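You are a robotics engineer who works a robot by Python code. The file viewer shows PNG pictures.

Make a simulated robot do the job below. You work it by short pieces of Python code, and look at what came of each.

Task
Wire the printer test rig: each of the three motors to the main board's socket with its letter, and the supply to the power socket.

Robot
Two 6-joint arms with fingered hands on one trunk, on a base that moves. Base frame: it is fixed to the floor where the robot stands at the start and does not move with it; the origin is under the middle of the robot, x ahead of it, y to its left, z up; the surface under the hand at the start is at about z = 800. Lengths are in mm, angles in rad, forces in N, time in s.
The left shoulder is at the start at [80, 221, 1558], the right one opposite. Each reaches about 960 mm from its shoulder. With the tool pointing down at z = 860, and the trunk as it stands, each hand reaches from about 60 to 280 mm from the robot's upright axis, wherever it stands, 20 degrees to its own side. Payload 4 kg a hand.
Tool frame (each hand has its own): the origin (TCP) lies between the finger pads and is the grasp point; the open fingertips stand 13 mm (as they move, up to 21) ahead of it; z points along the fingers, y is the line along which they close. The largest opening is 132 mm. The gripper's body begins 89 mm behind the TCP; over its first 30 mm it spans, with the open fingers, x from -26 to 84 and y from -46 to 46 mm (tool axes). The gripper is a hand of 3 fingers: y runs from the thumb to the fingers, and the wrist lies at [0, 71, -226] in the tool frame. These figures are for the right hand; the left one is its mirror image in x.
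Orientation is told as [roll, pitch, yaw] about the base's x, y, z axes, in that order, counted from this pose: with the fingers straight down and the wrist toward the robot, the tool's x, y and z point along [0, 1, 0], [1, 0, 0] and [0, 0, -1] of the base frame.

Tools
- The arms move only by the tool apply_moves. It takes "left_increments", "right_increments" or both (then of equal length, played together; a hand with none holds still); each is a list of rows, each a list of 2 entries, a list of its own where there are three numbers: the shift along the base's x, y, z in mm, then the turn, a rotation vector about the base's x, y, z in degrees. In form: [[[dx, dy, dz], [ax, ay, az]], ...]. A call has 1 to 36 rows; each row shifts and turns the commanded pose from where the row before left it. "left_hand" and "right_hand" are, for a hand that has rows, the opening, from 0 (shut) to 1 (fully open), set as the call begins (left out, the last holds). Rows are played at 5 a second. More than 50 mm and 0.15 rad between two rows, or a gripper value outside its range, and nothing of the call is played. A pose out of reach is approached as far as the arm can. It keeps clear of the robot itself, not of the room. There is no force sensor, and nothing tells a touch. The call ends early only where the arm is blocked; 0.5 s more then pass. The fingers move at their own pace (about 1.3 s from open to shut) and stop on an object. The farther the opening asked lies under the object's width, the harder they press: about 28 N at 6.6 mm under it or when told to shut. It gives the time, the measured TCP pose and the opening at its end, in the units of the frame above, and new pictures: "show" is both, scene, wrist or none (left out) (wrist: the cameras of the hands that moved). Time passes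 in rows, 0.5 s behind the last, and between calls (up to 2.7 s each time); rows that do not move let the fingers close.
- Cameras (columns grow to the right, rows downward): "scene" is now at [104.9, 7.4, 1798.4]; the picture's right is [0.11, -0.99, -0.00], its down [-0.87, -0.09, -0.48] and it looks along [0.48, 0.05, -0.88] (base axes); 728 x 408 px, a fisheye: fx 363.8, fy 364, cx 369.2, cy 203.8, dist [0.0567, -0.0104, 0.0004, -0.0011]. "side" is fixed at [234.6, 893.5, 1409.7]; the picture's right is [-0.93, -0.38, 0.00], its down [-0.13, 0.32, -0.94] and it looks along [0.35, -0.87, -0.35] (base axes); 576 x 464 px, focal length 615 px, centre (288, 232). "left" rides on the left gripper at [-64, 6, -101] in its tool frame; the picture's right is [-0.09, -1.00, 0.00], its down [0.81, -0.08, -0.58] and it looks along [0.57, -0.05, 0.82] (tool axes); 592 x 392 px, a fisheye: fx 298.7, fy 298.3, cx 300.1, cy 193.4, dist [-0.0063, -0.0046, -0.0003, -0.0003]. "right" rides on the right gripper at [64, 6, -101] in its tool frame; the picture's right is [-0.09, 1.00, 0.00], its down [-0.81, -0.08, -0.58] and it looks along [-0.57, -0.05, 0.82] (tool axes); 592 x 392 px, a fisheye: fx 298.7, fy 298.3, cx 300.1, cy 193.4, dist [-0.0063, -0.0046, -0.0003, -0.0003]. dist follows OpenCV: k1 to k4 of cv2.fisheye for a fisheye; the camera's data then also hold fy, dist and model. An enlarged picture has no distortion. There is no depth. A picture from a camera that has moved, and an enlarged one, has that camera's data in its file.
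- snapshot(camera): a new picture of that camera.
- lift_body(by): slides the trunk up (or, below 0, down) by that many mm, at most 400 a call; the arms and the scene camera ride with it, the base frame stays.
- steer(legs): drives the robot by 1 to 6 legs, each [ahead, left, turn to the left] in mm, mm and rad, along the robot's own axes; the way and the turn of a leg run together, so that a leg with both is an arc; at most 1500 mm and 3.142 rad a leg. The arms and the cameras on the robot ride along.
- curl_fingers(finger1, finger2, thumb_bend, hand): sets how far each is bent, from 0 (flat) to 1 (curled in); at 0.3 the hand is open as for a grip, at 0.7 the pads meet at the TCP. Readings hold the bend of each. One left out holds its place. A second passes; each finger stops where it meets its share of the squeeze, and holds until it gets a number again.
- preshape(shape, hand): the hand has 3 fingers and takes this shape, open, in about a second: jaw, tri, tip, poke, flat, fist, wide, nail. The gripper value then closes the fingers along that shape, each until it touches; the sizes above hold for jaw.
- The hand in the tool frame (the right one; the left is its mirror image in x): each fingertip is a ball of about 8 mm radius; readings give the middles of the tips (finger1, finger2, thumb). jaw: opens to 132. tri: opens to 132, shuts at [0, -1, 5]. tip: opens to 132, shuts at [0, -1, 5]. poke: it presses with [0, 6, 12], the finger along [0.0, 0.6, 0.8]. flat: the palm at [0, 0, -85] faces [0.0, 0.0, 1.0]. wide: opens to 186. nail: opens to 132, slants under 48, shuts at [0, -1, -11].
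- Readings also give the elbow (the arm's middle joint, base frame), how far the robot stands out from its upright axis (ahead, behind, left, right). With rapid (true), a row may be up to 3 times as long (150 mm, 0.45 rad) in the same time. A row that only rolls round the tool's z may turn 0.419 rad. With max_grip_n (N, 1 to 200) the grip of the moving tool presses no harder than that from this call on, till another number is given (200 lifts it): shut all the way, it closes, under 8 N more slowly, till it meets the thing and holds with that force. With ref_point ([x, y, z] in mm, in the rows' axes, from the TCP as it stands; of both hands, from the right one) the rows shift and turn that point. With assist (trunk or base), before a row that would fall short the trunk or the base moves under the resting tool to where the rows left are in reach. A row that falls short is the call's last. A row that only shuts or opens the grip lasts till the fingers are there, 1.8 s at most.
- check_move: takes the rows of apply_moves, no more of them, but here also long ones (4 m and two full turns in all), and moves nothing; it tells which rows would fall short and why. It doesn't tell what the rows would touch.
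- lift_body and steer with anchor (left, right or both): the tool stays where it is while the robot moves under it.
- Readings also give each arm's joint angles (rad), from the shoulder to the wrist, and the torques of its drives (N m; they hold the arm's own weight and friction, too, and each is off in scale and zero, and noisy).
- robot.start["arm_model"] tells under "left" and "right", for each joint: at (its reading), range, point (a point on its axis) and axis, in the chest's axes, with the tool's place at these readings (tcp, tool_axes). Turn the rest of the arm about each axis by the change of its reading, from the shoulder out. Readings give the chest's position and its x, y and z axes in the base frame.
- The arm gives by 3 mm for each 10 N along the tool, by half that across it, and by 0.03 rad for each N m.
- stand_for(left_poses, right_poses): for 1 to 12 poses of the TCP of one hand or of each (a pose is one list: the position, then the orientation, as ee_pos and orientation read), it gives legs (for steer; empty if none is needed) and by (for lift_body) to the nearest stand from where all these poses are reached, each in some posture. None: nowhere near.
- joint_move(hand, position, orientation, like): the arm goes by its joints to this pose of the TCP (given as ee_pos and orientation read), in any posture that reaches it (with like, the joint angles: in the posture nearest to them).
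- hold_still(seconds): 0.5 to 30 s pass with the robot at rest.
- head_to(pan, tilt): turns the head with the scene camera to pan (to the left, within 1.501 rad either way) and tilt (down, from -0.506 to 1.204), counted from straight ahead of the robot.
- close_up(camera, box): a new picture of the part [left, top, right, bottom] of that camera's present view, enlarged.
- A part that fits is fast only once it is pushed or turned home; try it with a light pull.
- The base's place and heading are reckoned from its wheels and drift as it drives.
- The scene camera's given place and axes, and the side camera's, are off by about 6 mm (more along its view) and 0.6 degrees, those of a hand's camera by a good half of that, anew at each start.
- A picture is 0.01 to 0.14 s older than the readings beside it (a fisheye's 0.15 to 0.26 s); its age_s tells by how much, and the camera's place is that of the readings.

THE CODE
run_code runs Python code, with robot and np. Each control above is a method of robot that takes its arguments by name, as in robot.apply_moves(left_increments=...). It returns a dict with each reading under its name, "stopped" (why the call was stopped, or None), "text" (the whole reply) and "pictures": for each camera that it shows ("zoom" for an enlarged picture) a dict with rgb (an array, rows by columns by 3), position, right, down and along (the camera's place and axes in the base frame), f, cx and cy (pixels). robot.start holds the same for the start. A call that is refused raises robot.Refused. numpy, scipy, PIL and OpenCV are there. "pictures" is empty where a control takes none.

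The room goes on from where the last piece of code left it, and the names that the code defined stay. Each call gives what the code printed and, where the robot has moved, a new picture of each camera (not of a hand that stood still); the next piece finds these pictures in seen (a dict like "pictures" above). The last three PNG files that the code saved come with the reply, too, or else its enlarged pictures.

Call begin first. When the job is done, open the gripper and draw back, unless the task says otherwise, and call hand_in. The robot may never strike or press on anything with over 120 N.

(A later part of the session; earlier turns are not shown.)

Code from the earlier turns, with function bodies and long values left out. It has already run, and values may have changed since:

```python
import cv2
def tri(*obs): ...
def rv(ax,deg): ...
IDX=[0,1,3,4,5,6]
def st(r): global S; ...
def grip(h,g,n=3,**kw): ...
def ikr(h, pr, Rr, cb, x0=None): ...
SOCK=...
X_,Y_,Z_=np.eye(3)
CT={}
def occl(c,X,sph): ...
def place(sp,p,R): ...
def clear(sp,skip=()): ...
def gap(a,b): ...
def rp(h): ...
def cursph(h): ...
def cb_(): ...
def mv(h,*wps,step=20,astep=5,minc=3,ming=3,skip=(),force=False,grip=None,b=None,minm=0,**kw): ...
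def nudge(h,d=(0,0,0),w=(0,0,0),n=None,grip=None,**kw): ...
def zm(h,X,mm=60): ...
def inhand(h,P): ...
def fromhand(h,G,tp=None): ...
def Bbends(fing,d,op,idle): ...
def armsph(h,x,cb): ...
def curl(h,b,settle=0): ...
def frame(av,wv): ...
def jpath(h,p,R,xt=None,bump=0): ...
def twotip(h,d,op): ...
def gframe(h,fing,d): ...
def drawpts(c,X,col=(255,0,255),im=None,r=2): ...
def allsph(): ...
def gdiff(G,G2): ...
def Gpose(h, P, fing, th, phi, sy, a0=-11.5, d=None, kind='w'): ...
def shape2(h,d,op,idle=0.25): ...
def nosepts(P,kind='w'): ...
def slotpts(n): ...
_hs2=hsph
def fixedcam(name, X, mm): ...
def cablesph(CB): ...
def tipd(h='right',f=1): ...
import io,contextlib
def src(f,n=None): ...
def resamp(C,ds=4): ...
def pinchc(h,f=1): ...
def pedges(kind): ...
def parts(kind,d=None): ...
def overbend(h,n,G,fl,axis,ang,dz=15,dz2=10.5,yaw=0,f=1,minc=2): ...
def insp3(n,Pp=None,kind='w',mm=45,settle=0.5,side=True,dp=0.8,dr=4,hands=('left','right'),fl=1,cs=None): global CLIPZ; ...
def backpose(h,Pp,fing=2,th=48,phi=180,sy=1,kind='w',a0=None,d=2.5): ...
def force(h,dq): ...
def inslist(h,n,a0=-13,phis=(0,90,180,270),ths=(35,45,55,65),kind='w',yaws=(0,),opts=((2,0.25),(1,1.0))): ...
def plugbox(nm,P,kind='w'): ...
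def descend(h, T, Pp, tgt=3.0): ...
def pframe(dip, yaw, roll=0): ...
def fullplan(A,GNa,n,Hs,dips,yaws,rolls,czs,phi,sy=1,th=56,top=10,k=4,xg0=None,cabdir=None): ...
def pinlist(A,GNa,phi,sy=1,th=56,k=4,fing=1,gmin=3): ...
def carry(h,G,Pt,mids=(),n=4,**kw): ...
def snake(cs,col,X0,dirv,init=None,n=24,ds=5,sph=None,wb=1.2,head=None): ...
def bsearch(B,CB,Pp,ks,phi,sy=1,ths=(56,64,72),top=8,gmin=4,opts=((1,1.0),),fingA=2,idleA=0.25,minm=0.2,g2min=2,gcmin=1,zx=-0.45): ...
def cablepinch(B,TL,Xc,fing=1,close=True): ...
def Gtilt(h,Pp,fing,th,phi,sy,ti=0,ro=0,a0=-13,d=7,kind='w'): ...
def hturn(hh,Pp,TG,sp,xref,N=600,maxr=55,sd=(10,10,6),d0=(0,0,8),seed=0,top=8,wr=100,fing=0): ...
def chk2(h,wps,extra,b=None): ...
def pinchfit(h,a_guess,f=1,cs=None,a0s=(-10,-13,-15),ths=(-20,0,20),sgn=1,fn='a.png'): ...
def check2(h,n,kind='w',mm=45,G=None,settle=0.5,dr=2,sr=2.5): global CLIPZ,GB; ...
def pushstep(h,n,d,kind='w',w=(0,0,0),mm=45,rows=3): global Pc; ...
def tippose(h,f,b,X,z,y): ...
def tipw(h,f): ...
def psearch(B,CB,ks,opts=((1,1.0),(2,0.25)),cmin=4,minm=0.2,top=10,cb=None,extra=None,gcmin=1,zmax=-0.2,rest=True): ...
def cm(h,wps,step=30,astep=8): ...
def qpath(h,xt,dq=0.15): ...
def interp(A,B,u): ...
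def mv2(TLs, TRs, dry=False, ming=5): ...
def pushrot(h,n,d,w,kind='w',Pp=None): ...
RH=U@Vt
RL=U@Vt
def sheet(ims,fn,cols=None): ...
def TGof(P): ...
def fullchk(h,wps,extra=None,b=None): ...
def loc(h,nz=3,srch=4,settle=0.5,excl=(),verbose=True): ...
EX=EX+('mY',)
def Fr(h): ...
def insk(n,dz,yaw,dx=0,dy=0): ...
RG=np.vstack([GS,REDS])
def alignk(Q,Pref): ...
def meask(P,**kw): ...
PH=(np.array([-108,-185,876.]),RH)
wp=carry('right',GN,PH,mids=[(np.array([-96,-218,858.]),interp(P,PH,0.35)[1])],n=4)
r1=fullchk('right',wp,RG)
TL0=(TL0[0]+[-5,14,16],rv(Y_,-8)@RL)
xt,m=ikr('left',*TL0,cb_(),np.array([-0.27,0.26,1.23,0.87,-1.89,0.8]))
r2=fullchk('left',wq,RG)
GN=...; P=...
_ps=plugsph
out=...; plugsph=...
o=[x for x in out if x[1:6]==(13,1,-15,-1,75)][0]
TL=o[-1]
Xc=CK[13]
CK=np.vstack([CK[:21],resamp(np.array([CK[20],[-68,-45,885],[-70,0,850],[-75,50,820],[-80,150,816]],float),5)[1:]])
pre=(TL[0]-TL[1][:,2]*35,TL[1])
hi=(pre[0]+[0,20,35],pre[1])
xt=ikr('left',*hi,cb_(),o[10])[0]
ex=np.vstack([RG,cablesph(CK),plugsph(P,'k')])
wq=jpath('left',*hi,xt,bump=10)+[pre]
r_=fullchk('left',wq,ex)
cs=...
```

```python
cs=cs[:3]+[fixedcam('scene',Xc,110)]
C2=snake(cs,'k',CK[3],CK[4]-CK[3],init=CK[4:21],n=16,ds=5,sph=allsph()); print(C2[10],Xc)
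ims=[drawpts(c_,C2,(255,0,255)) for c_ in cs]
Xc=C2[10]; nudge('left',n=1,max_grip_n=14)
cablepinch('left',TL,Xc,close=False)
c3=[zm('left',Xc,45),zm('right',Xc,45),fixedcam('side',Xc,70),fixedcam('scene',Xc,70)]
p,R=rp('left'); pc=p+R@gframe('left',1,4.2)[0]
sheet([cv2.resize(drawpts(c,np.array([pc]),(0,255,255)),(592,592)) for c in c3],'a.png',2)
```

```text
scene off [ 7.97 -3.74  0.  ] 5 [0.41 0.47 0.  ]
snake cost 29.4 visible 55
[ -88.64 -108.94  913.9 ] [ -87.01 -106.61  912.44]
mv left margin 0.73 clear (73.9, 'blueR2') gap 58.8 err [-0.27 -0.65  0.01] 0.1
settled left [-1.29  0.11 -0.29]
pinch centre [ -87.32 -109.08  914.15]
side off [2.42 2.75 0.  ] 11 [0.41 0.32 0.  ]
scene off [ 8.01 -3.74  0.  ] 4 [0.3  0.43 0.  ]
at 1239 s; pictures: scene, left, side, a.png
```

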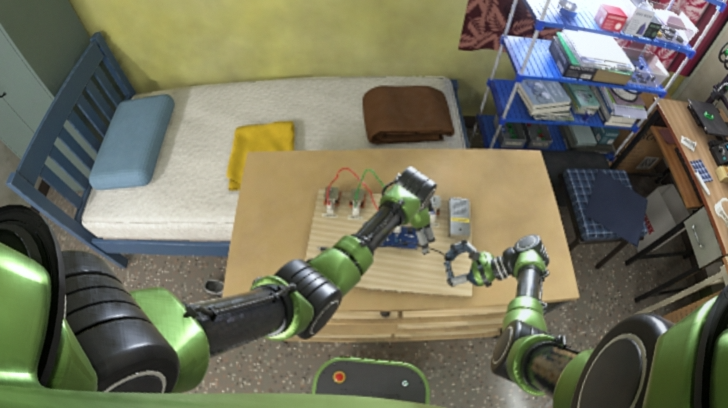

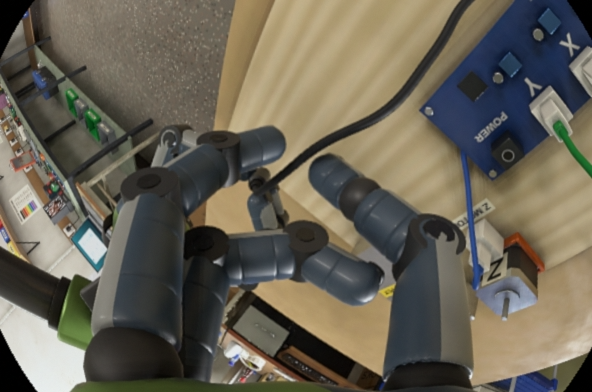

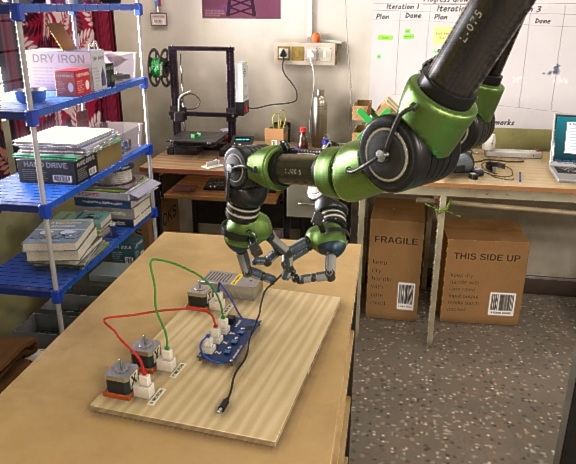

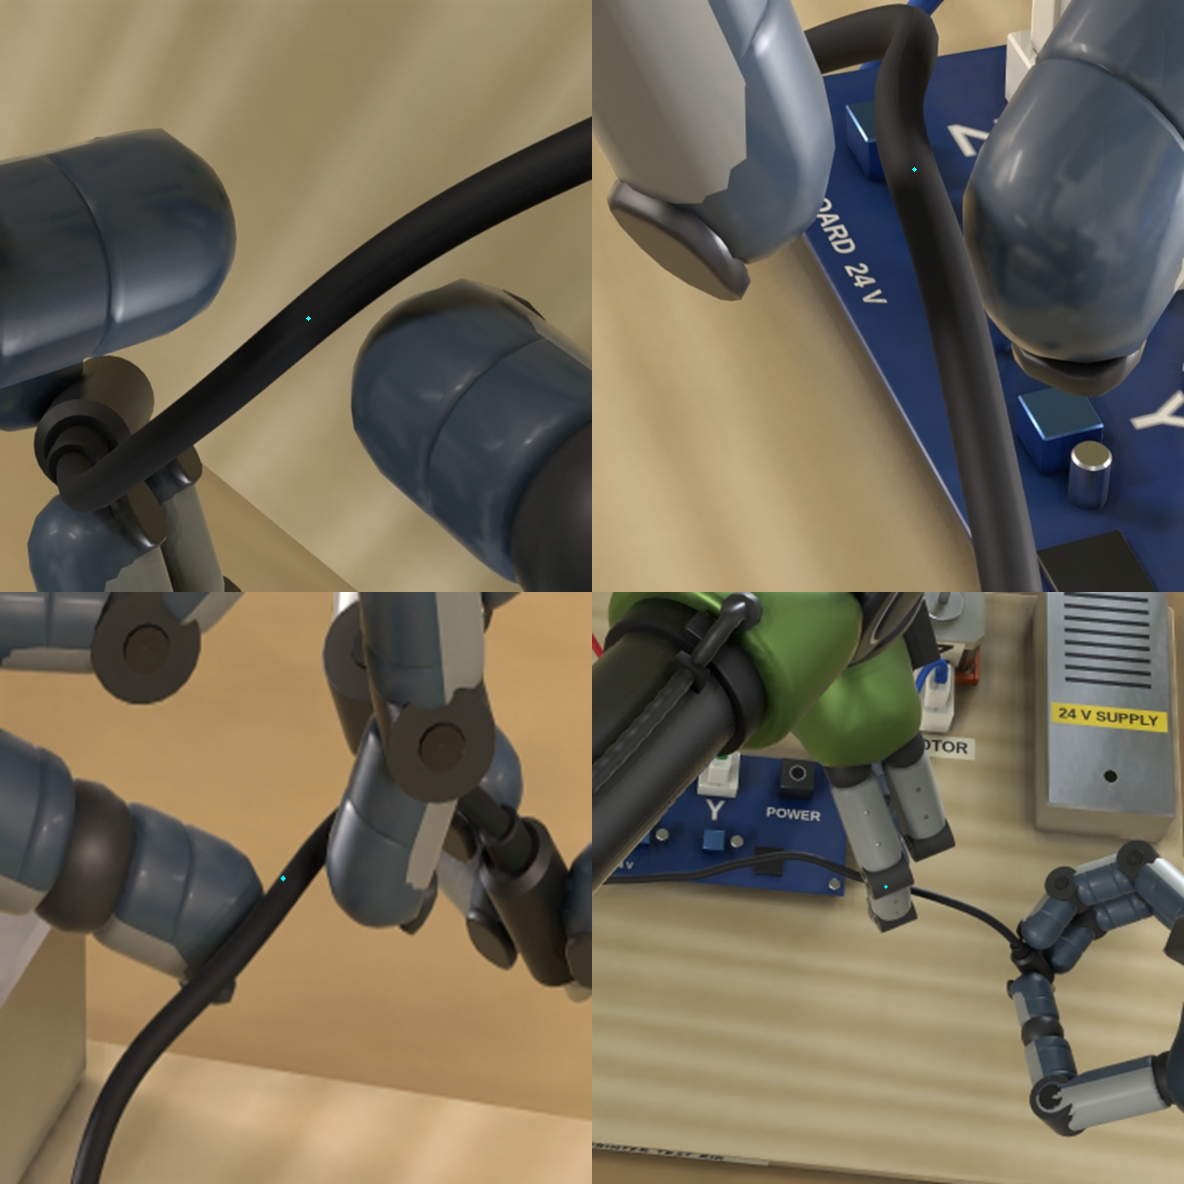

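```python
curl('left',[0.75,None,0.74],0.8); print(tipd('left',0))
loc('left',settle=0,verbose=False,excl=EX)
c3=[zm('left',Xc,45),zm('right',Xc,45),fixedcam('side',Xc,70)]
sheet([cv2.resize(c['rgb'],(592,592)) for c in c3],'a.png',3)
```

```text
curl left [0.71, 1.0, 0.72] [[-11.6, 6.8, 2.6], [12.1, -20.6, -43.6], [-0.2, -5.8, 2.6]]
17.0
side off [2.42 2.75 0.  ] 11 [0.41 0.32 0.  ]
at 1241 s; pictures: scene, left, side, a.png
```

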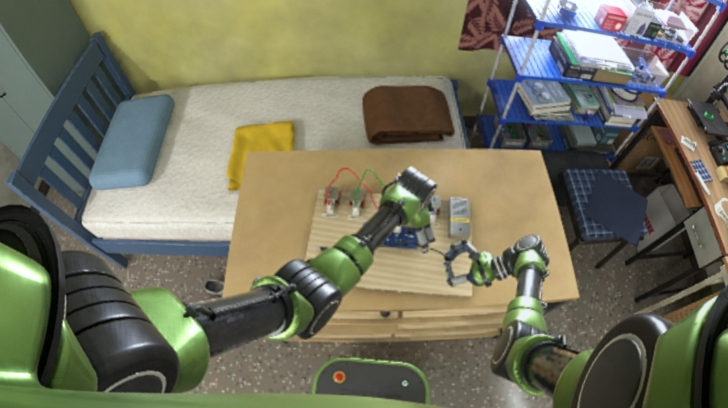

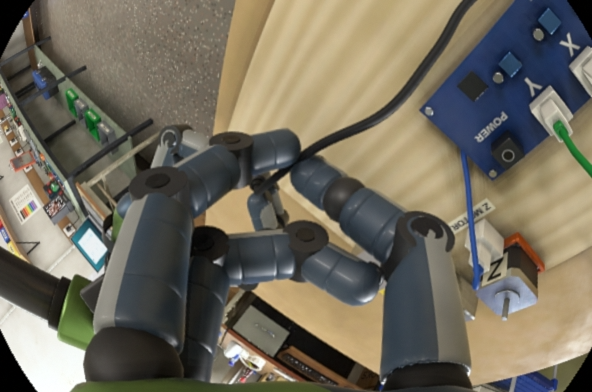

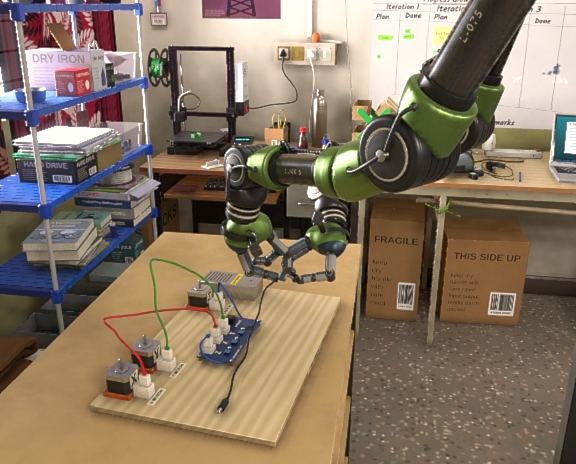

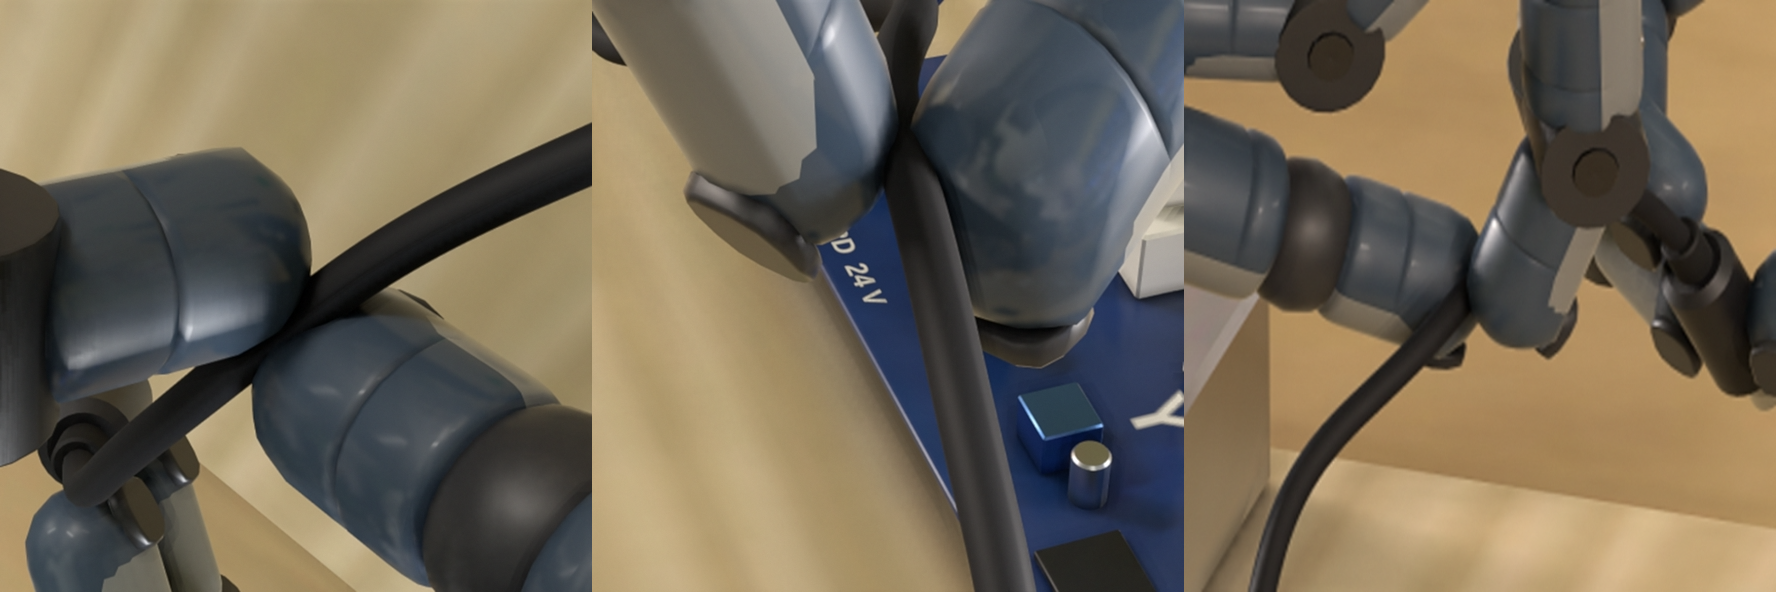

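```python
grip('right',0.25,6,max_grip_n=28)
p,R=rp('right'); mv('right',(p-R[:,2]*15+[0,0,-2],R),(p-R[:,2]*50+[0,0,6],R),step=8,force=True)
st(robot.preshape(shape='jaw',hand='right')); shape2('right',12,5)
loc('left',excl=EX,settle=1.5); loc('right',settle=0,excl=EX)
Xv=P[0]+[0,5,10]; cs=[zm('right',Xv,90),zm('left',Xv,90),fixedcam('side',Xv,110),fixedcam('scene',Xv,130)]
sheet([cv2.resize(c['rgb'],None,fx=592/c['rgb'].shape[1],fy=592/c['rgb'].shape[1]) for c in cs],'a.png',2); print(S['left_fingertips'],[c['rgb'].shape for c in cs])
```

```text
mv right margin 0.018 clear (64.6, 'rig') gap 59.4 err [-0.54 -0.78 -0.95] 0.2
curl right [0.26, 0.62, 0.64] [[12.0, 79.5, 3.2], [-11.3, 19.6, 7.0], [-0.4, -19.3, 3.2]]
loc left [ -83.24 -112.99  919.38] off [0.89 1.57 1.52] n 7
loc right [-121.27 -210.92  914.25] off [ 0.4   0.29 -1.27] n 11
side off [2.52 2.76 0.  ] 9 [0.32 0.28 0.  ]
scene off [ 7.39 -4.28  0.  ] 6 [0.7  0.66 0.  ]
[[-11.6, 6.8, 2.6], [12.1, -20.6, -43.6], [-0.2, -5.8, 2.6]] [(592, 592, 3), (592, 592, 3), (464, 576, 3), (728, 728, 3)]
at 1250 s; pictures: scene, right, side, a.png
```

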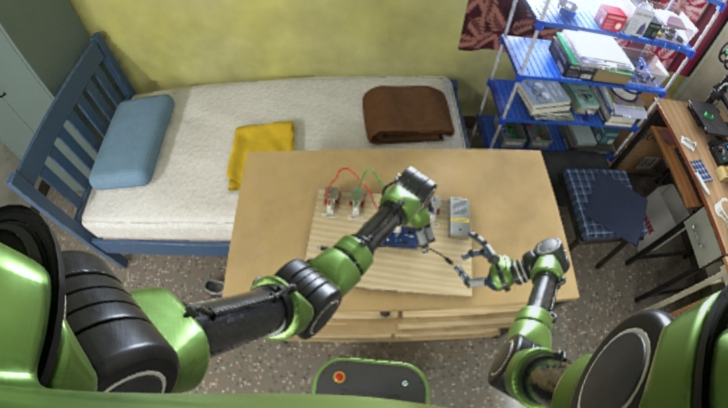

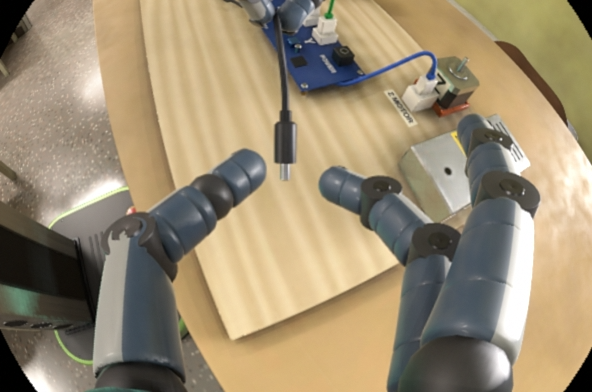

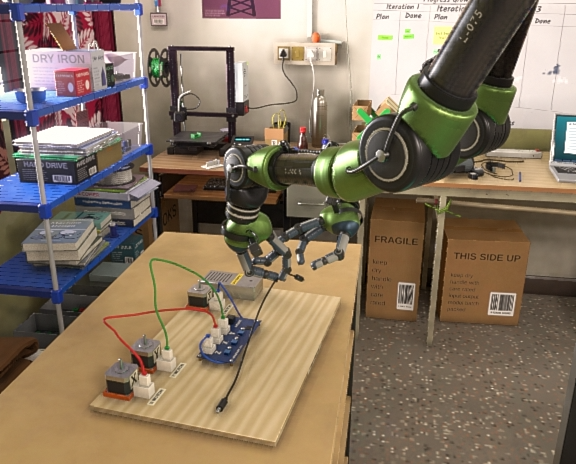

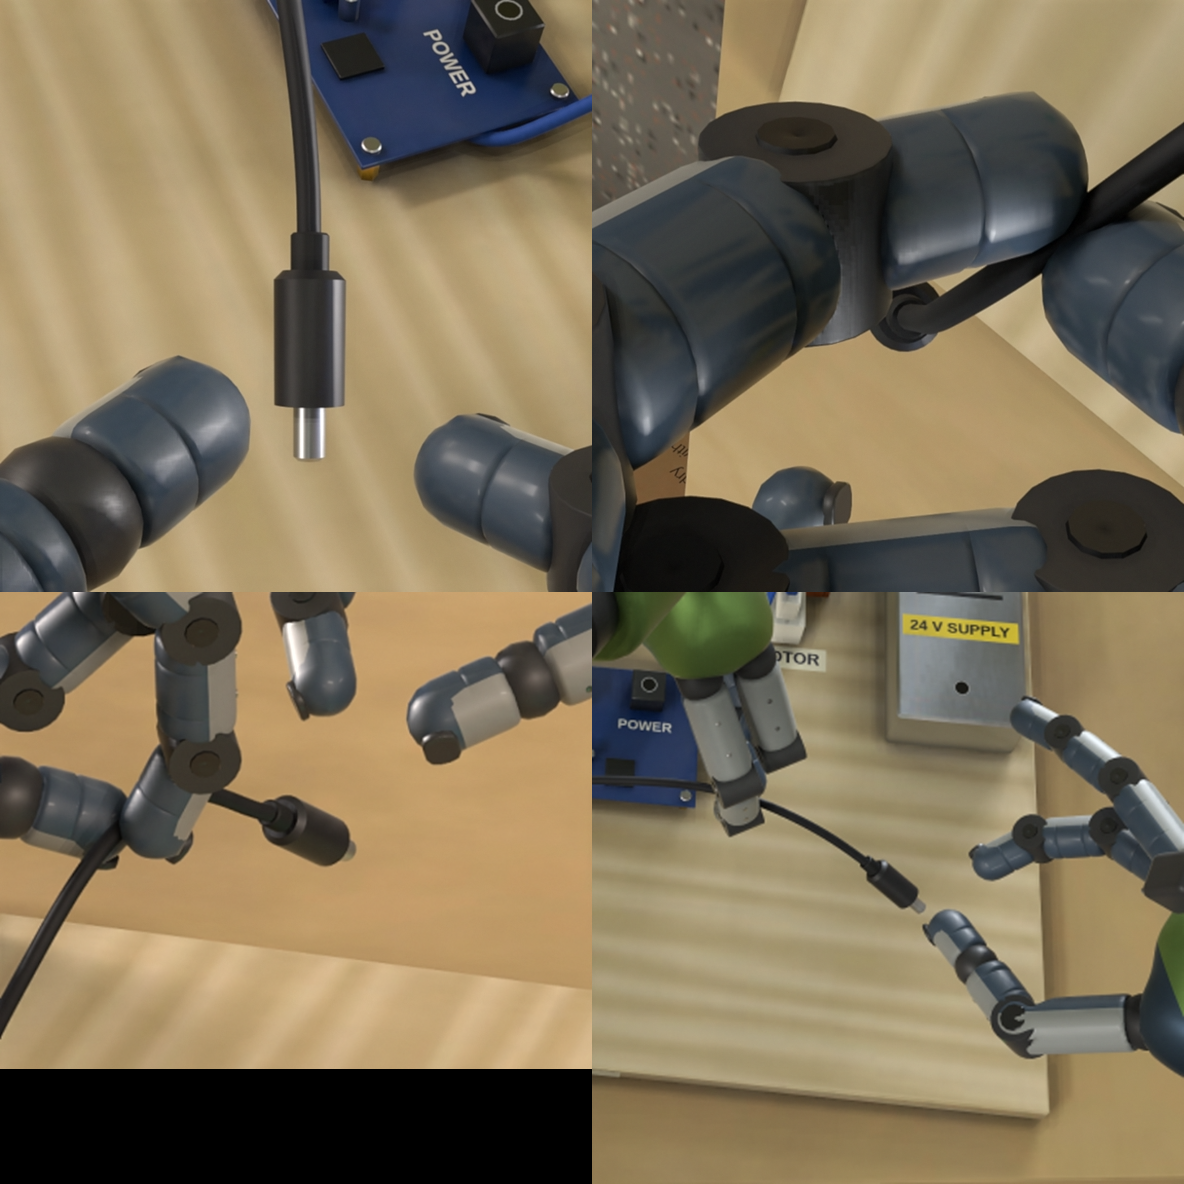

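```python
k2=576/592
rel=tri((cs[0],(310,235)),(cs[2],(268*k2,218*k2)),(cs[3],(277*728/592,268*728/592))); nose=tri((cs[0],(310,459)),(cs[2],(350*k2,259*k2)),(cs[3],(330*728/592,317*728/592))); print(rel,nose)
av=nose[0]-rel[0]; av/=np.linalg.norm(av)
P=meask((rel[0]+av*28,frame(av,[1,0,0])),cs=[cs[0],cs[2],cs[3]],dp=1.5,dr=5,keep=2); print(P)
cb=cb_(); ol=cursph('left'); xr=np.array(S['right_joint angles'])[IDX]; print(np.round(xr,2)); res=[]
cl_=pinchc('left',0)[0]; CKs=cablesph(resamp(np.array([P[0]-P[1][:,2]*34,(P[0]-P[1][:,2]*28+cl_)/2+[0,0,5],cl_]),5))
for fing,idle in ((2,0.25),(1,1.0)):
  so=_hs2('right',Bbends(fing,12,4,idle))
  for sy in (1,-1):
    for phi in range(0,360,15):
      for th in (55,62):
        T=Gpose('right',P,fing,th,phi,sy,a0=-13,d=9,kind='k')[:2]
        if T[1][2,2]>-0.1: continue
        qq=np.vstack([place(so,T[0]-T[1][:,2]*k,T[1]) for k in (0,12,30)]); g=gap(ol,qq); c=clear(qq)
        if g<4 or c[0]<8: continue
        x,m=ikr('right',*T,cb,xr)
        if m>0.1 and x[1]>-0.3: res.append((fing,sy,phi,th,round(g,1),round(gap(qq,CKs),1),c[0],round(m,2),np.round(x,2),np.round(T[1][:,2],2)))
for r in res: print(*r)
```

```text
(array([-103.95, -169.05,  894.63]), array([0.89, 1.16, 1.79])) (array([-115.67, -196.91,  873.17]), array([0.23, 1.6 , 1.56]))
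multifit [np.float32(0.8), np.float32(0.8), np.float32(0.8), np.float32(0.8), np.float32(0.8), np.float32(0.8)] p [-112.61 -189.37  878.31] w [0.905, -0.416, 0.091] a [-0.299, -0.773, -0.559] spread [0.01 0.   0.01]
sheet scaled 0.824
(array([-112.61, -189.37,  878.31]), array([[ 0.95,  0.01, -0.3 ],
       [-0.24, -0.59, -0.77],
       [-0.18,  0.81, -0.56]]))
[ 0.49  0.09  1.14  0.7  -2.   -0.54]
2 1 0 55 8.8 12.0 39.4 0.71 [-0.6  -0.06  1.32 -0.44 -1.3   1.49] [ 0.61 -0.66 -0.44]
2 1 0 62 15.4 13.0 36.3 0.81 [-0.61 -0.12  1.35 -0.5  -1.19  1.47] [ 0.7  -0.6  -0.39]
2 1 15 55 8.1 12.0 28.2 0.77 [-0.68  0.03  1.11 -0.65 -1.24  1.87] [ 0.58 -0.78 -0.26]
2 1 15 62 15.7 13.0 24.9 0.82 [-0.71 -0.02  1.12 -0.74 -1.16  1.88] [ 0.67 -0.72 -0.2 ]
2 1 300 62 6.2 13.0 57.4 0.13 [-0.16  0.02  1.46  0.04 -1.87  0.2 ] [ 0.31 -0.04 -0.95]
2 1 315 62 9.9 13.0 54.1 0.33 [-0.25 -0.08  1.55 -0.01 -1.67  0.44] [ 0.48 -0.17 -0.86]
2 1 330 55 5.5 12.0 51.8 0.43 [-0.39 -0.07  1.5  -0.13 -1.58  0.82] [ 0.52 -0.4  -0.76]
2 1 330 62 13.3 13.0 51.7 0.54 [-0.36 -0.14  1.56 -0.11 -1.47  0.73] [ 0.6  -0.31 -0.73]
2 1 345 55 6.1 12.0 50.3 0.59 [-0.5  -0.09  1.44 -0.26 -1.42  1.14] [ 0.59 -0.53 -0.61]
2 1 345 62 13.4 13.0 49.6 0.71 [-0.49 -0.16  1.5  -0.28 -1.3   1.07] [ 0.68 -0.46 -0.57]
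2 -1 240 55 39.0 11.7 53.0 0.42 [ 0.03  0.32  0.99  0.44 -1.37  2.58] [-0.6   0.07 -0.8 ]
2 -1 240 62 43.5 12.6 53.5 0.44 [ 0.09  0.33  0.96  0.54 -1.37  2.56] [-0.6   0.19 -0.78]
2 -1 255 55 37.7 11.7 55.4 0.29 [ 0.01  0.13  1.3   0.36 -1.23  2.72] [-0.42  0.08 -0.91]
2 -1 255 62 46.6 12.6 55.8 0.33 [ 0.08  0.13  1.29  0.48 -1.22  2.67] [-0.4   0.2  -0.89]
2 -1 270 55 32.6 11.7 58.8 0.13 [-0.03 -0.02  1.5   0.23 -1.03  2.88] [-0.22  0.05 -0.97]
2 -1 270 62 45.9 12.6 59.2 0.21 [ 0.04 -0.04  1.51  0.38 -1.    2.79] [-0.19  0.17 -0.97]
2 -1 315 55 28.9 11.7 39.0 0.86 [-0.41 -0.27  1.58  2.    0.69  1.23] [ 0.35 -0.22 -0.91]
1 1 0 62 16.9 12.6 50.5 0.35 [-0.6  -0.26  1.37 -0.96 -0.51  2.65] [ 0.7  -0.6  -0.39]
1 1 15 55 9.6 11.7 44.8 0.8 [-0.73 -0.09  1.1   1.83  0.81  0.02] [ 0.58 -0.78 -0.26]
1 1 15 62 23.2 12.6 42.6 0.78 [-0.73 -0.12  1.08  1.65  0.75  0.13] [ 0.67 -0.72 -0.2 ]
1 1 285 62 15.8 12.6 62.0 0.18 [ 0.07  0.07  1.37  0.59 -1.83  0.83] [ 0.11  0.07 -0.99]
1 1 300 62 13.4 12.6 58.1 0.44 [ 0.02 -0.09  1.56  0.55 -1.57  0.9 ] [ 0.31 -0.04 -0.95]
1 1 315 62 16.1 12.6 55.0 0.77 [-0.07 -0.22  1.65  0.48 -1.24  1.  ] [ 0.48 -0.17 -0.86]
1 1 330 55 5.0 11.7 52.5 0.9 [-0.28 -0.25  1.63  0.18 -0.95  1.42] [ 0.52 -0.4  -0.76]
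1 1 330 62 17.0 12.6 53.0 0.85 [-0.22 -0.3   1.64  0.32 -0.87  1.21] [ 0.6  -0.31 -0.73]
1 -1 0 62 15.0 10.1 48.9 0.13 [-0.76  0.16  0.75 -1.27 -1.87 -0.02] [ 0.7  -0.55 -0.46]
1 -1 225 55 18.8 9.3 37.6 0.23 [-0.13  0.53  0.62 -0.12 -1.35 -2.77] [-0.76  0.02 -0.65]
1 -1 225 62 26.8 13.0 35.9 0.23 [-0.07  0.56  0.54 -0.03 -1.33 -2.78] [-0.77  0.14 -0.62]
1 -1 240 62 24.4 13.0 48.5 0.4 [-0.08  0.32  1.02 -0.11 -1.38 -2.6 ] [-0.6   0.19 -0.78]
1 -1 255 62 11.9 13.0 55.0 0.61 [-0.11  0.16  1.29 -0.22 -1.32 -2.39] [-0.4   0.2  -0.89]
1 -1 270 62 8.7 13.0 58.6 0.77 [-0.16  0.03  1.46 -0.38 -1.24 -2.14] [-0.19  0.17 -0.97]
1 -1 285 62 20.3 13.0 62.5 0.83 [-0.25 -0.08  1.55 -0.59 -1.18 -1.82] [ 0.03  0.1  -0.99]
1 -1 300 55 12.7 8.3 59.0 0.69 [-0.41 -0.08  1.49 -0.9  -1.32 -1.44] [ 0.18 -0.1  -0.98]
1 -1 300 62 19.3 12.8 59.2 0.81 [-0.36 -0.14  1.56 -0.84 -1.19 -1.44] [ 0.24  0.   -0.97]
1 -1 315 55 9.6 7.5 56.1 0.57 [-0.52 -0.08  1.42 -1.07 -1.43 -1.1 ] [ 0.35 -0.22 -0.91]
1 -1 315 62 16.7 12.3 56.4 0.7 [-0.49 -0.16  1.5  -1.07 -1.31 -1.05] [ 0.42 -0.12 -0.9 ]
1 -1 330 55 7.5 6.6 54.1 0.41 [-0.62 -0.04  1.28 -1.2  -1.6  -0.77] [ 0.48 -0.34 -0.81]
1 -1 330 62 15.0 11.7 54.4 0.52 [-0.61 -0.12  1.35 -1.22 -1.49 -0.71] [ 0.56 -0.26 -0.78]
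1 -1 345 55 7.3 5.7 52.5 0.23 [-0.69  0.05  1.05 -1.25 -1.77 -0.45] [ 0.57 -0.48 -0.67]
1 -1 345 62 14.7 10.9 52.8 0.31 [-0.7  -0.02  1.12 -1.29 -1.69 -0.38] [ 0.66 -0.4  -0.63]
at 1250 s; pictures: a.png
```

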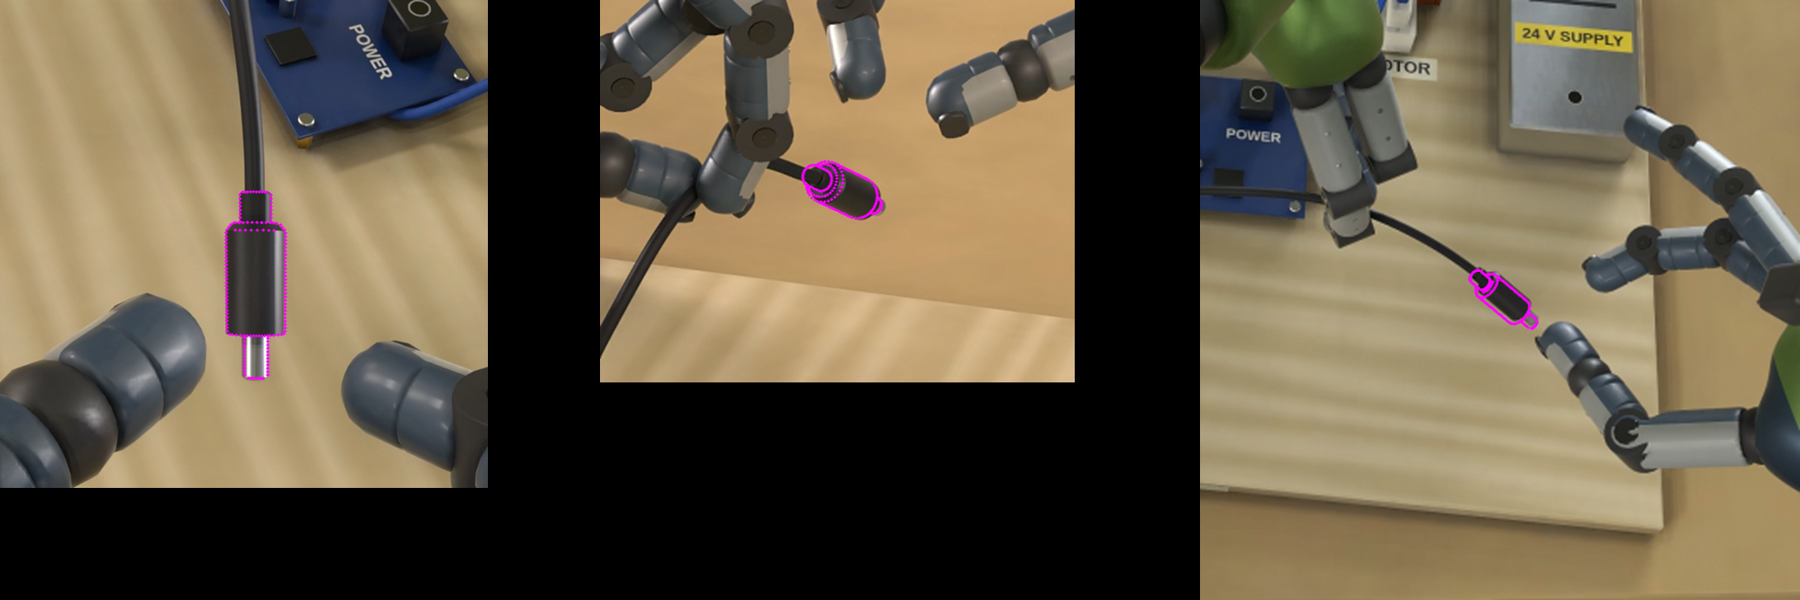

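```python
for fing,idle,sy in ((2,0.25,1),(1,1.0,-1)):
  for th in (55,60):
    for yaw in (-15,0,15,30):
      Pi=insk('sup',10,yaw); T=Gpose('right',Pi,fing,th,0,sy,a0=-13,d=9,kind='k')[:2]; cam=T[0]+T[1]@CT['right']; v=cam-SOCK['sup']; sp=place(_hs2('right',Bbends(fing,12,-2,idle)),*T)
      pts=np.vstack([nosepts(Pi,'k'),slotpts('sup')[::4]])
      x,m=ikr('right',*T,cb,np.array([0,0,1.3,0.8*sy,-1,0.3*sy]))
      print(fing,sy,th,yaw,'cam heading',round(np.degrees(np.arctan2(v[1],v[0]))),'elev',round(np.degrees(np.arcsin(v[2]/np.linalg.norm(v)))),'occl',occl({'position':cam},pts,sp[:-7]).mean().round(2),clear(sp-[0,0,10,0]),round(m,2),np.round(x,2))
```

```text
2 1 55 -15 cam heading 136 elev 67 occl 0.44 (4.0, 'sup') 0.96 [ 0.   -0.05  1.26  0.71 -0.64  0.6 ]
2 1 55 0 cam heading 151 elev 67 occl 0.44 (4.0, 'sup') 0.93 [ 0.14 -0.02  1.23  0.84 -0.9   0.22]
2 1 55 15 cam heading 166 elev 67 occl 0.44 (4.0, 'sup') 0.84 [ 0.24  0.05  1.14  0.85 -1.16 -0.06]
2 1 55 30 cam heading -179 elev 67 occl 0.44 (4.0, 'sup') 0.64 [ 0.31  0.17  1.    0.8  -1.36 -0.3 ]
2 1 60 -15 cam heading 140 elev 63 occl 0.19 (4.0, 'sup') 0.92 [-0.01 -0.06  1.22  0.8  -0.53  0.46]
2 1 60 0 cam heading 155 elev 63 occl 0.19 (4.0, 'sup') 0.89 [ 0.14 -0.04  1.19  0.94 -0.83  0.07]
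2 1 60 15 cam heading 170 elev 63 occl 0.19 (4.0, 'sup') 0.8 [ 0.26  0.04  1.1   0.94 -1.11 -0.19]
2 1 60 30 cam heading -175 elev 63 occl 0.19 (4.0, 'sup') 0.65 [ 0.34  0.17  0.95  0.87 -1.33 -0.42]
1 -1 55 -15 cam heading 150 elev 23 occl 0.0 (4.0, 'sup') 0.83 [-0.27  0.06  1.13 -0.85 -1.18  0.08]
1 -1 55 0 cam heading 165 elev 23 occl 0.0 (4.0, 'sup') 0.92 [-0.16 -0.02  1.22 -0.84 -0.93 -0.19]
1 -1 55 15 cam heading 180 elev 23 occl 0.0 (4.0, 'sup') 0.96 [-0.03 -0.05  1.26 -0.73 -0.66 -0.56]
1 -1 55 30 cam heading -165 elev 23 occl 0.0 (4.0, 'sup') 0.94 [ 0.11 -0.03  1.24 -0.35 -0.46 -1.16]
1 -1 60 -15 cam heading 150 elev 19 occl 0.0 (4.0, 'sup') 0.79 [-0.29  0.05  1.09 -0.93 -1.13  0.21]
1 -1 60 0 cam heading 165 elev 19 occl 0.0 (4.0, 'sup') 0.89 [-0.17 -0.03  1.19 -0.95 -0.85 -0.05]
1 -1 60 15 cam heading -180 elev 19 occl 0.0 (4.0, 'sup') 0.92 [-0.02 -0.06  1.22 -0.83 -0.56 -0.42]
1 -1 60 30 cam heading -165 elev 19 occl 0.0 (4.0, 'sup') 0.9 [ 0.14 -0.04  1.2  -0.31 -0.34 -1.17]
at 1250 s; pictures: none, as the robot has not moved
```

```python
def GK(P,phi=318,th=58,a0=-13.5,fwd=0.0):
    T=Gpose('right',P,1,th,phi,-1,a0=a0,d=9,kind='k')[:2]; return (T[0]+T[1][:,2]*fwd,T[1])
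TG=GK(P); bo=Bbends(1,12,4,1.0)
pre=(TG[0]-TG[1][:,2]*40+[-5,-8,0],TG[1]); xt,m=ikr('right',*pre,cb_(),np.array([-0.5,-0.1,1.45,-1.1,-1.4,-1.0])); print(xt,m)
p,R=rp('right'); w0=(p+[0,-5,0],rv(Y_,-8)@R)
AL=armsph('left',np.array(S['left_joint angles'])[IDX],cb_()); ex=np.vstack([AL,plugsph(P,'k'),CKs])
wq=qpath('right',xt); n=len(wq); 
wq=[(pre[0]*((i+1)/n)+p*(1-(i+1)/n)+np.sin(np.pi*(i+1)/n)*np.array([-10,-10,0]),q[1]) for i,q in enumerate(wq)]
fullchk('right',wq,ex,b=bo); cm('right',wq)
x,m=ikr('right',*TG,cb_(),xt); print(gap(np.vstack([armsph('right',x,cb_()),place(_hs2('right',bo),*TG)]),np.vstack([AL,cursph('left')])))
```

```text
[-0.57 -0.19  1.62 -1.09 -1.49 -1.09] 0.5154761029830717
full right margin -0.14 sh -0.19 clear (86.3, 'rig') gap arms 3.5 gap extra -10.1 [-0.57 -0.19  1.62 -1.09 -1.49 -1.09]
22 right hand would fall short: row 2, 3, 5 (row 2: joint 5 at its end (1 is at the shoulder); short by 3.0 mm and 0.105 rad; another posture of the arm reaches the last pose; with assist the robot looks for a place from which the rows are in reach)
right fingertips at the last pose, as now bent (base 
12.099629607540255
at 1250 s; pictures: scene, side
```

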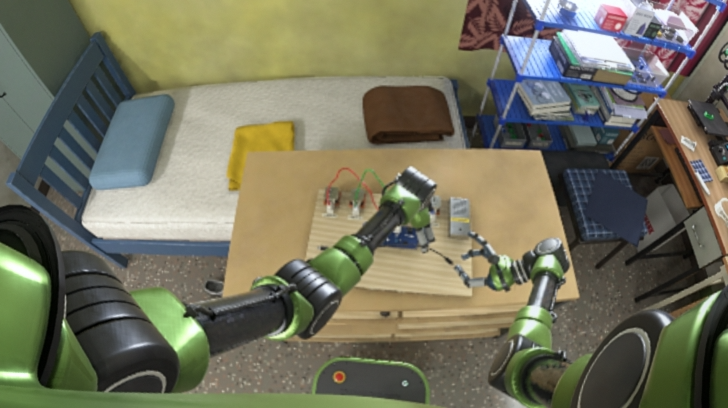

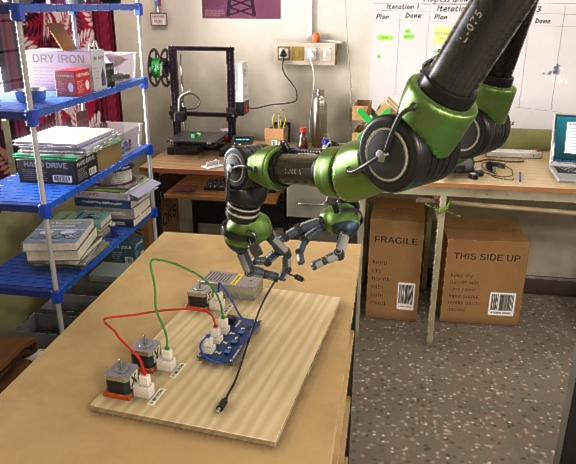

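```python
OL=np.vstack([AL,cursph('left')]); so=_hs2('right',bo); cb=cb_()
for phi in (300,315,330,340,350):
  for th in (56,62,66):
    TG=GK(P,phi,th); row=[]
    x=np.array([-0.5,-0.1,1.45,-1.1,-1.4,-1.0])
    for k in (0,15,30):
        T=(TG[0]-TG[1][:,2]*k,TG[1]); x,m=ikr('right',*T,cb,x); row.append((round(gap(place(so,*T),cursph('left'))),round(gap(np.vstack([armsph('right',x,cb),place(so,*T)]),AL)),round(gap(armsph('right',x,cb),cursph('left'))),round(m,2)))
    print(phi,th,row)
src(armsph); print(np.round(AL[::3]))
```

```text
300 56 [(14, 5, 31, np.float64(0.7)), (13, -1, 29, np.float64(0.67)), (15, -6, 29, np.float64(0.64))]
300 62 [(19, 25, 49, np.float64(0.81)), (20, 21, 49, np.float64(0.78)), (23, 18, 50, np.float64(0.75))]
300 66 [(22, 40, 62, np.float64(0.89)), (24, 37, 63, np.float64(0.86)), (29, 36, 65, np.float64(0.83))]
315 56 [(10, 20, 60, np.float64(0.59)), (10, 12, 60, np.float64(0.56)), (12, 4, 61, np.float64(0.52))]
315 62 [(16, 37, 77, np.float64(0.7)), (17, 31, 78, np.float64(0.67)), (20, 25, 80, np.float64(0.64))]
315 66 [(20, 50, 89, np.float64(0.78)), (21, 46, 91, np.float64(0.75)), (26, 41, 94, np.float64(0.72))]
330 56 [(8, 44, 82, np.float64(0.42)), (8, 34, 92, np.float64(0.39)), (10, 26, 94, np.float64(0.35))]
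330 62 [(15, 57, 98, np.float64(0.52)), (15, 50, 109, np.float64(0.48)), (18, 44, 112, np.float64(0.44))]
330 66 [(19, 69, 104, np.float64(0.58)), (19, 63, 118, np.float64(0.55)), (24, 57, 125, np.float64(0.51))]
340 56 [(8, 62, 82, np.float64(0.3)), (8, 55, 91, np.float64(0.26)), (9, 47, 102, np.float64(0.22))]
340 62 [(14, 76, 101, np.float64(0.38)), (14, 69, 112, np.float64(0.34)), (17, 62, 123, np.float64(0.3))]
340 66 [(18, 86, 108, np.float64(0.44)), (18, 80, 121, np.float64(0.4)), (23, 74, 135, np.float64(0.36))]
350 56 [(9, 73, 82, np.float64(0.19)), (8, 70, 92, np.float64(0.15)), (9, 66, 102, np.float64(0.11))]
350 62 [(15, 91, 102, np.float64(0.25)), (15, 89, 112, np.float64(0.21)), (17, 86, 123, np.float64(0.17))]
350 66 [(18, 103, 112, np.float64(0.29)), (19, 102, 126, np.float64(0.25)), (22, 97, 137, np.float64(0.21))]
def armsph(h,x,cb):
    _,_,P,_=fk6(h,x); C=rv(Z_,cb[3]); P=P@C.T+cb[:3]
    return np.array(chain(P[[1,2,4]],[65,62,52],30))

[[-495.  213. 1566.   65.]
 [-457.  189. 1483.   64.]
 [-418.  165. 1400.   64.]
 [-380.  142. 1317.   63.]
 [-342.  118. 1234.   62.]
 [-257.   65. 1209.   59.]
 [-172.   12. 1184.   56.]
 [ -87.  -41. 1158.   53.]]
at 1250 s; pictures: none, as the robot has not moved
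```

```python
def GK(P,phi=332,th=60,a0=-13.5,fwd=0.0):
    T=Gpose('right',P,1,th,phi,-1,a0=a0,d=9,kind='k')[:2]; return (T[0]+T[1][:,2]*fwd,T[1])
TG=GK(P); pre=(TG[0]-TG[1][:,2]*32,TG[1]); xt,m=ikr('right',*pre,cb,np.array([-0.6,-0.1,1.45,-1.1,-1.5,-0.8])); print(pre[0],xt,m)
p,R=rp('right'); best=None; exs=np.vstack([plugsph(P,'k'),CKs])
for tilt in (-12,-22):
  for off in ([-15,-10,0],[-25,-10,0],[-25,-20,-5]):
    wq=qpath('right',xt,0.2); n=len(wq); w=[]
    for i,q in enumerate(wq):
        u=(i+1)/n; s=np.sin(np.pi*u)**0.6; w.append((pre[0]*u+p*(1-u)+s*np.array(off),rv(Y_,tilt*s)@q[1]))
    buf=io.StringIO()
    with contextlib.redirect_stdout(buf): r_=fullchk('right',w,exs,b=bo); r2=fullchk('right',w,AL,b=bo)
    print(tilt,off,np.round([r_[0],r_[1],r_[3],r_[4],r2[4]],2)); sc=min(r_[0]*200+10,r_[3],r_[4],r2[4],(r_[1]+0.38)*100)
    if best is None or sc>best[0]: best=(sc,w)
wq=best[1]; cm('right',wq)
```

```text
[-124.15 -165.65  917.02] [-0.69 -0.14  1.44 -1.21 -1.63 -0.74] 0.37889051175194477
-12 [-15, -10, 0] [  0.01  -0.14   9.68  19.03 -10.79]
-12 [-25, -10, 0] [ 0.01 -0.14 15.81 19.03 -6.78]
-12 [-25, -20, -5] [ 0.01 -0.14 15.81 19.03  0.81]
-22 [-15, -10, 0] [ 0.02 -0.17 15.81 18.69  9.15]
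-22 [-25, -10, 0] [ 0.02 -0.2  15.81 19.03 14.18]
-22 [-25, -20, -5] [ 0.02 -0.2  15.81 18.87 21.6 ]
27 every row is in reach
right fingertips at the last pose, as now bent (base frame): [[608.0, -93.0, 877.0], [641.0, -138.0, 912.0], [637.0, -176.0, 923.0]]
at 1250 s; pictures: scene, side
```

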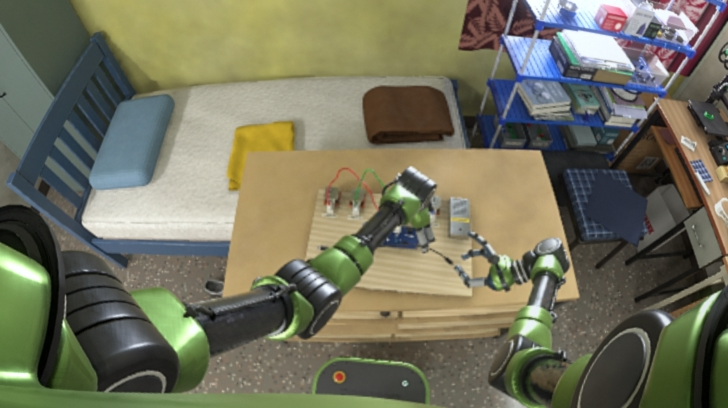

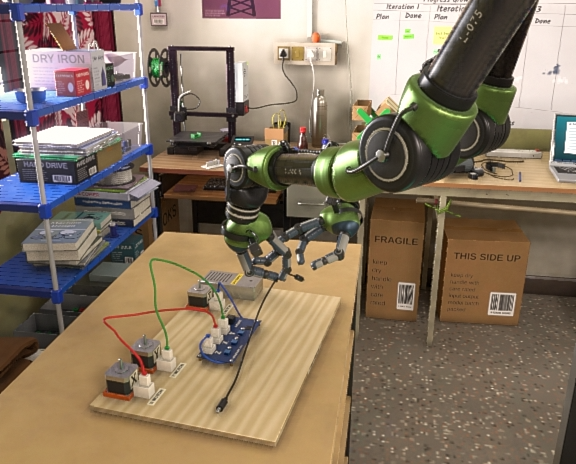

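```python
wq=qpath('right',xt,0.2); n=len(wq); w=[]
for i,q in enumerate(wq):
    u=(i+1)/n; s=np.sin(np.pi*u)**0.6; w.append((pre[0]*u+p*(1-u)+s*np.array([-28,-24,-8]),rv(Y_,-26*s)@q[1]))
r_=fullchk('right',w,exs,b=bo); r2=fullchk('right',w,AL,b=bo)
if min(r_[3],r_[4],r2[4])>14 and r_[1]>-0.33:
    twotip('right',12,4); print(S['right_bend'])
    mv('right',*w,step=20,astep=6)
    loc('left',excl=EX); loc('right',settle=0,excl=EX)
    Xv=P[0]-10*P[1][:,2]; cs=[zm('right',Xv,70),fixedcam('side',Xv,100),fixedcam('scene',Xv,110)]
    P=meask(P,cs=cs,dp=1.5,dr=5,keep=2); print(P, np.round(np.array(S['right_joint angles'])[IDX],2))
```

```text
full right margin 0.03 sh -0.25 clear (72.1, 'rig') gap arms 15.8 gap extra 18.6 [-0.69 -0.14  1.44 -1.21 -1.63 -0.74]
full right margin 0.03 sh -0.25 clear (72.1, 'rig') gap arms 15.8 gap extra 34.5 [-0.69 -0.14  1.44 -1.21 -1.63 -0.74]
curl right [0.4, 0.91, 0.4] [[12.1, 58.6, 5.3], [-11.4, -21.8, -25.4], [-0.4, -57.9, 4.1]]
curl right [0.64, 1.0, 0.65] [[12.2, 16.3, 5.0], [-11.8, -21.3, -42.2], [-0.3, -16.1, 3.6]]
[0.64, 1.0, 0.65]
mv right margin 0.029 clear (71.8, 'rig') gap 15.8 err [-1.97  1.34  1.07] 0.5
loc left [ -83.3  -112.44  919.39] off [0.85 1.55 1.48] n 7
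loc right [-122.04 -163.98  915.8 ] off [ 0.97  0.82 -0.01] n 11
side off [2.52 2.81 0.  ] 9 [0.32 0.27 0.  ]
scene off [ 7.49 -4.43  0.  ] 6 [0.7  0.67 0.  ]
multifit [np.float32(0.85), np.float32(0.85), np.float32(0.85), np.float32(0.85), np.float32(0.85), np.float32(0.85)] p [-112.25 -188.01  878.91] w [0.925, -0.076, -0.371] a [-0.291, -0.771, -0.567] spread [0.17 0.09 0.04]
sheet scaled 0.824
(array([-112.25, -188.01,  878.91]), array([[ 0.96,  0.01, -0.29],
       [-0.23, -0.59, -0.77],
       [-0.18,  0.8 , -0.57]])) [-0.69 -0.15  1.46 -1.2  -1.63 -0.74]
at 1260 s; pictures: scene, right, side, a.png
```

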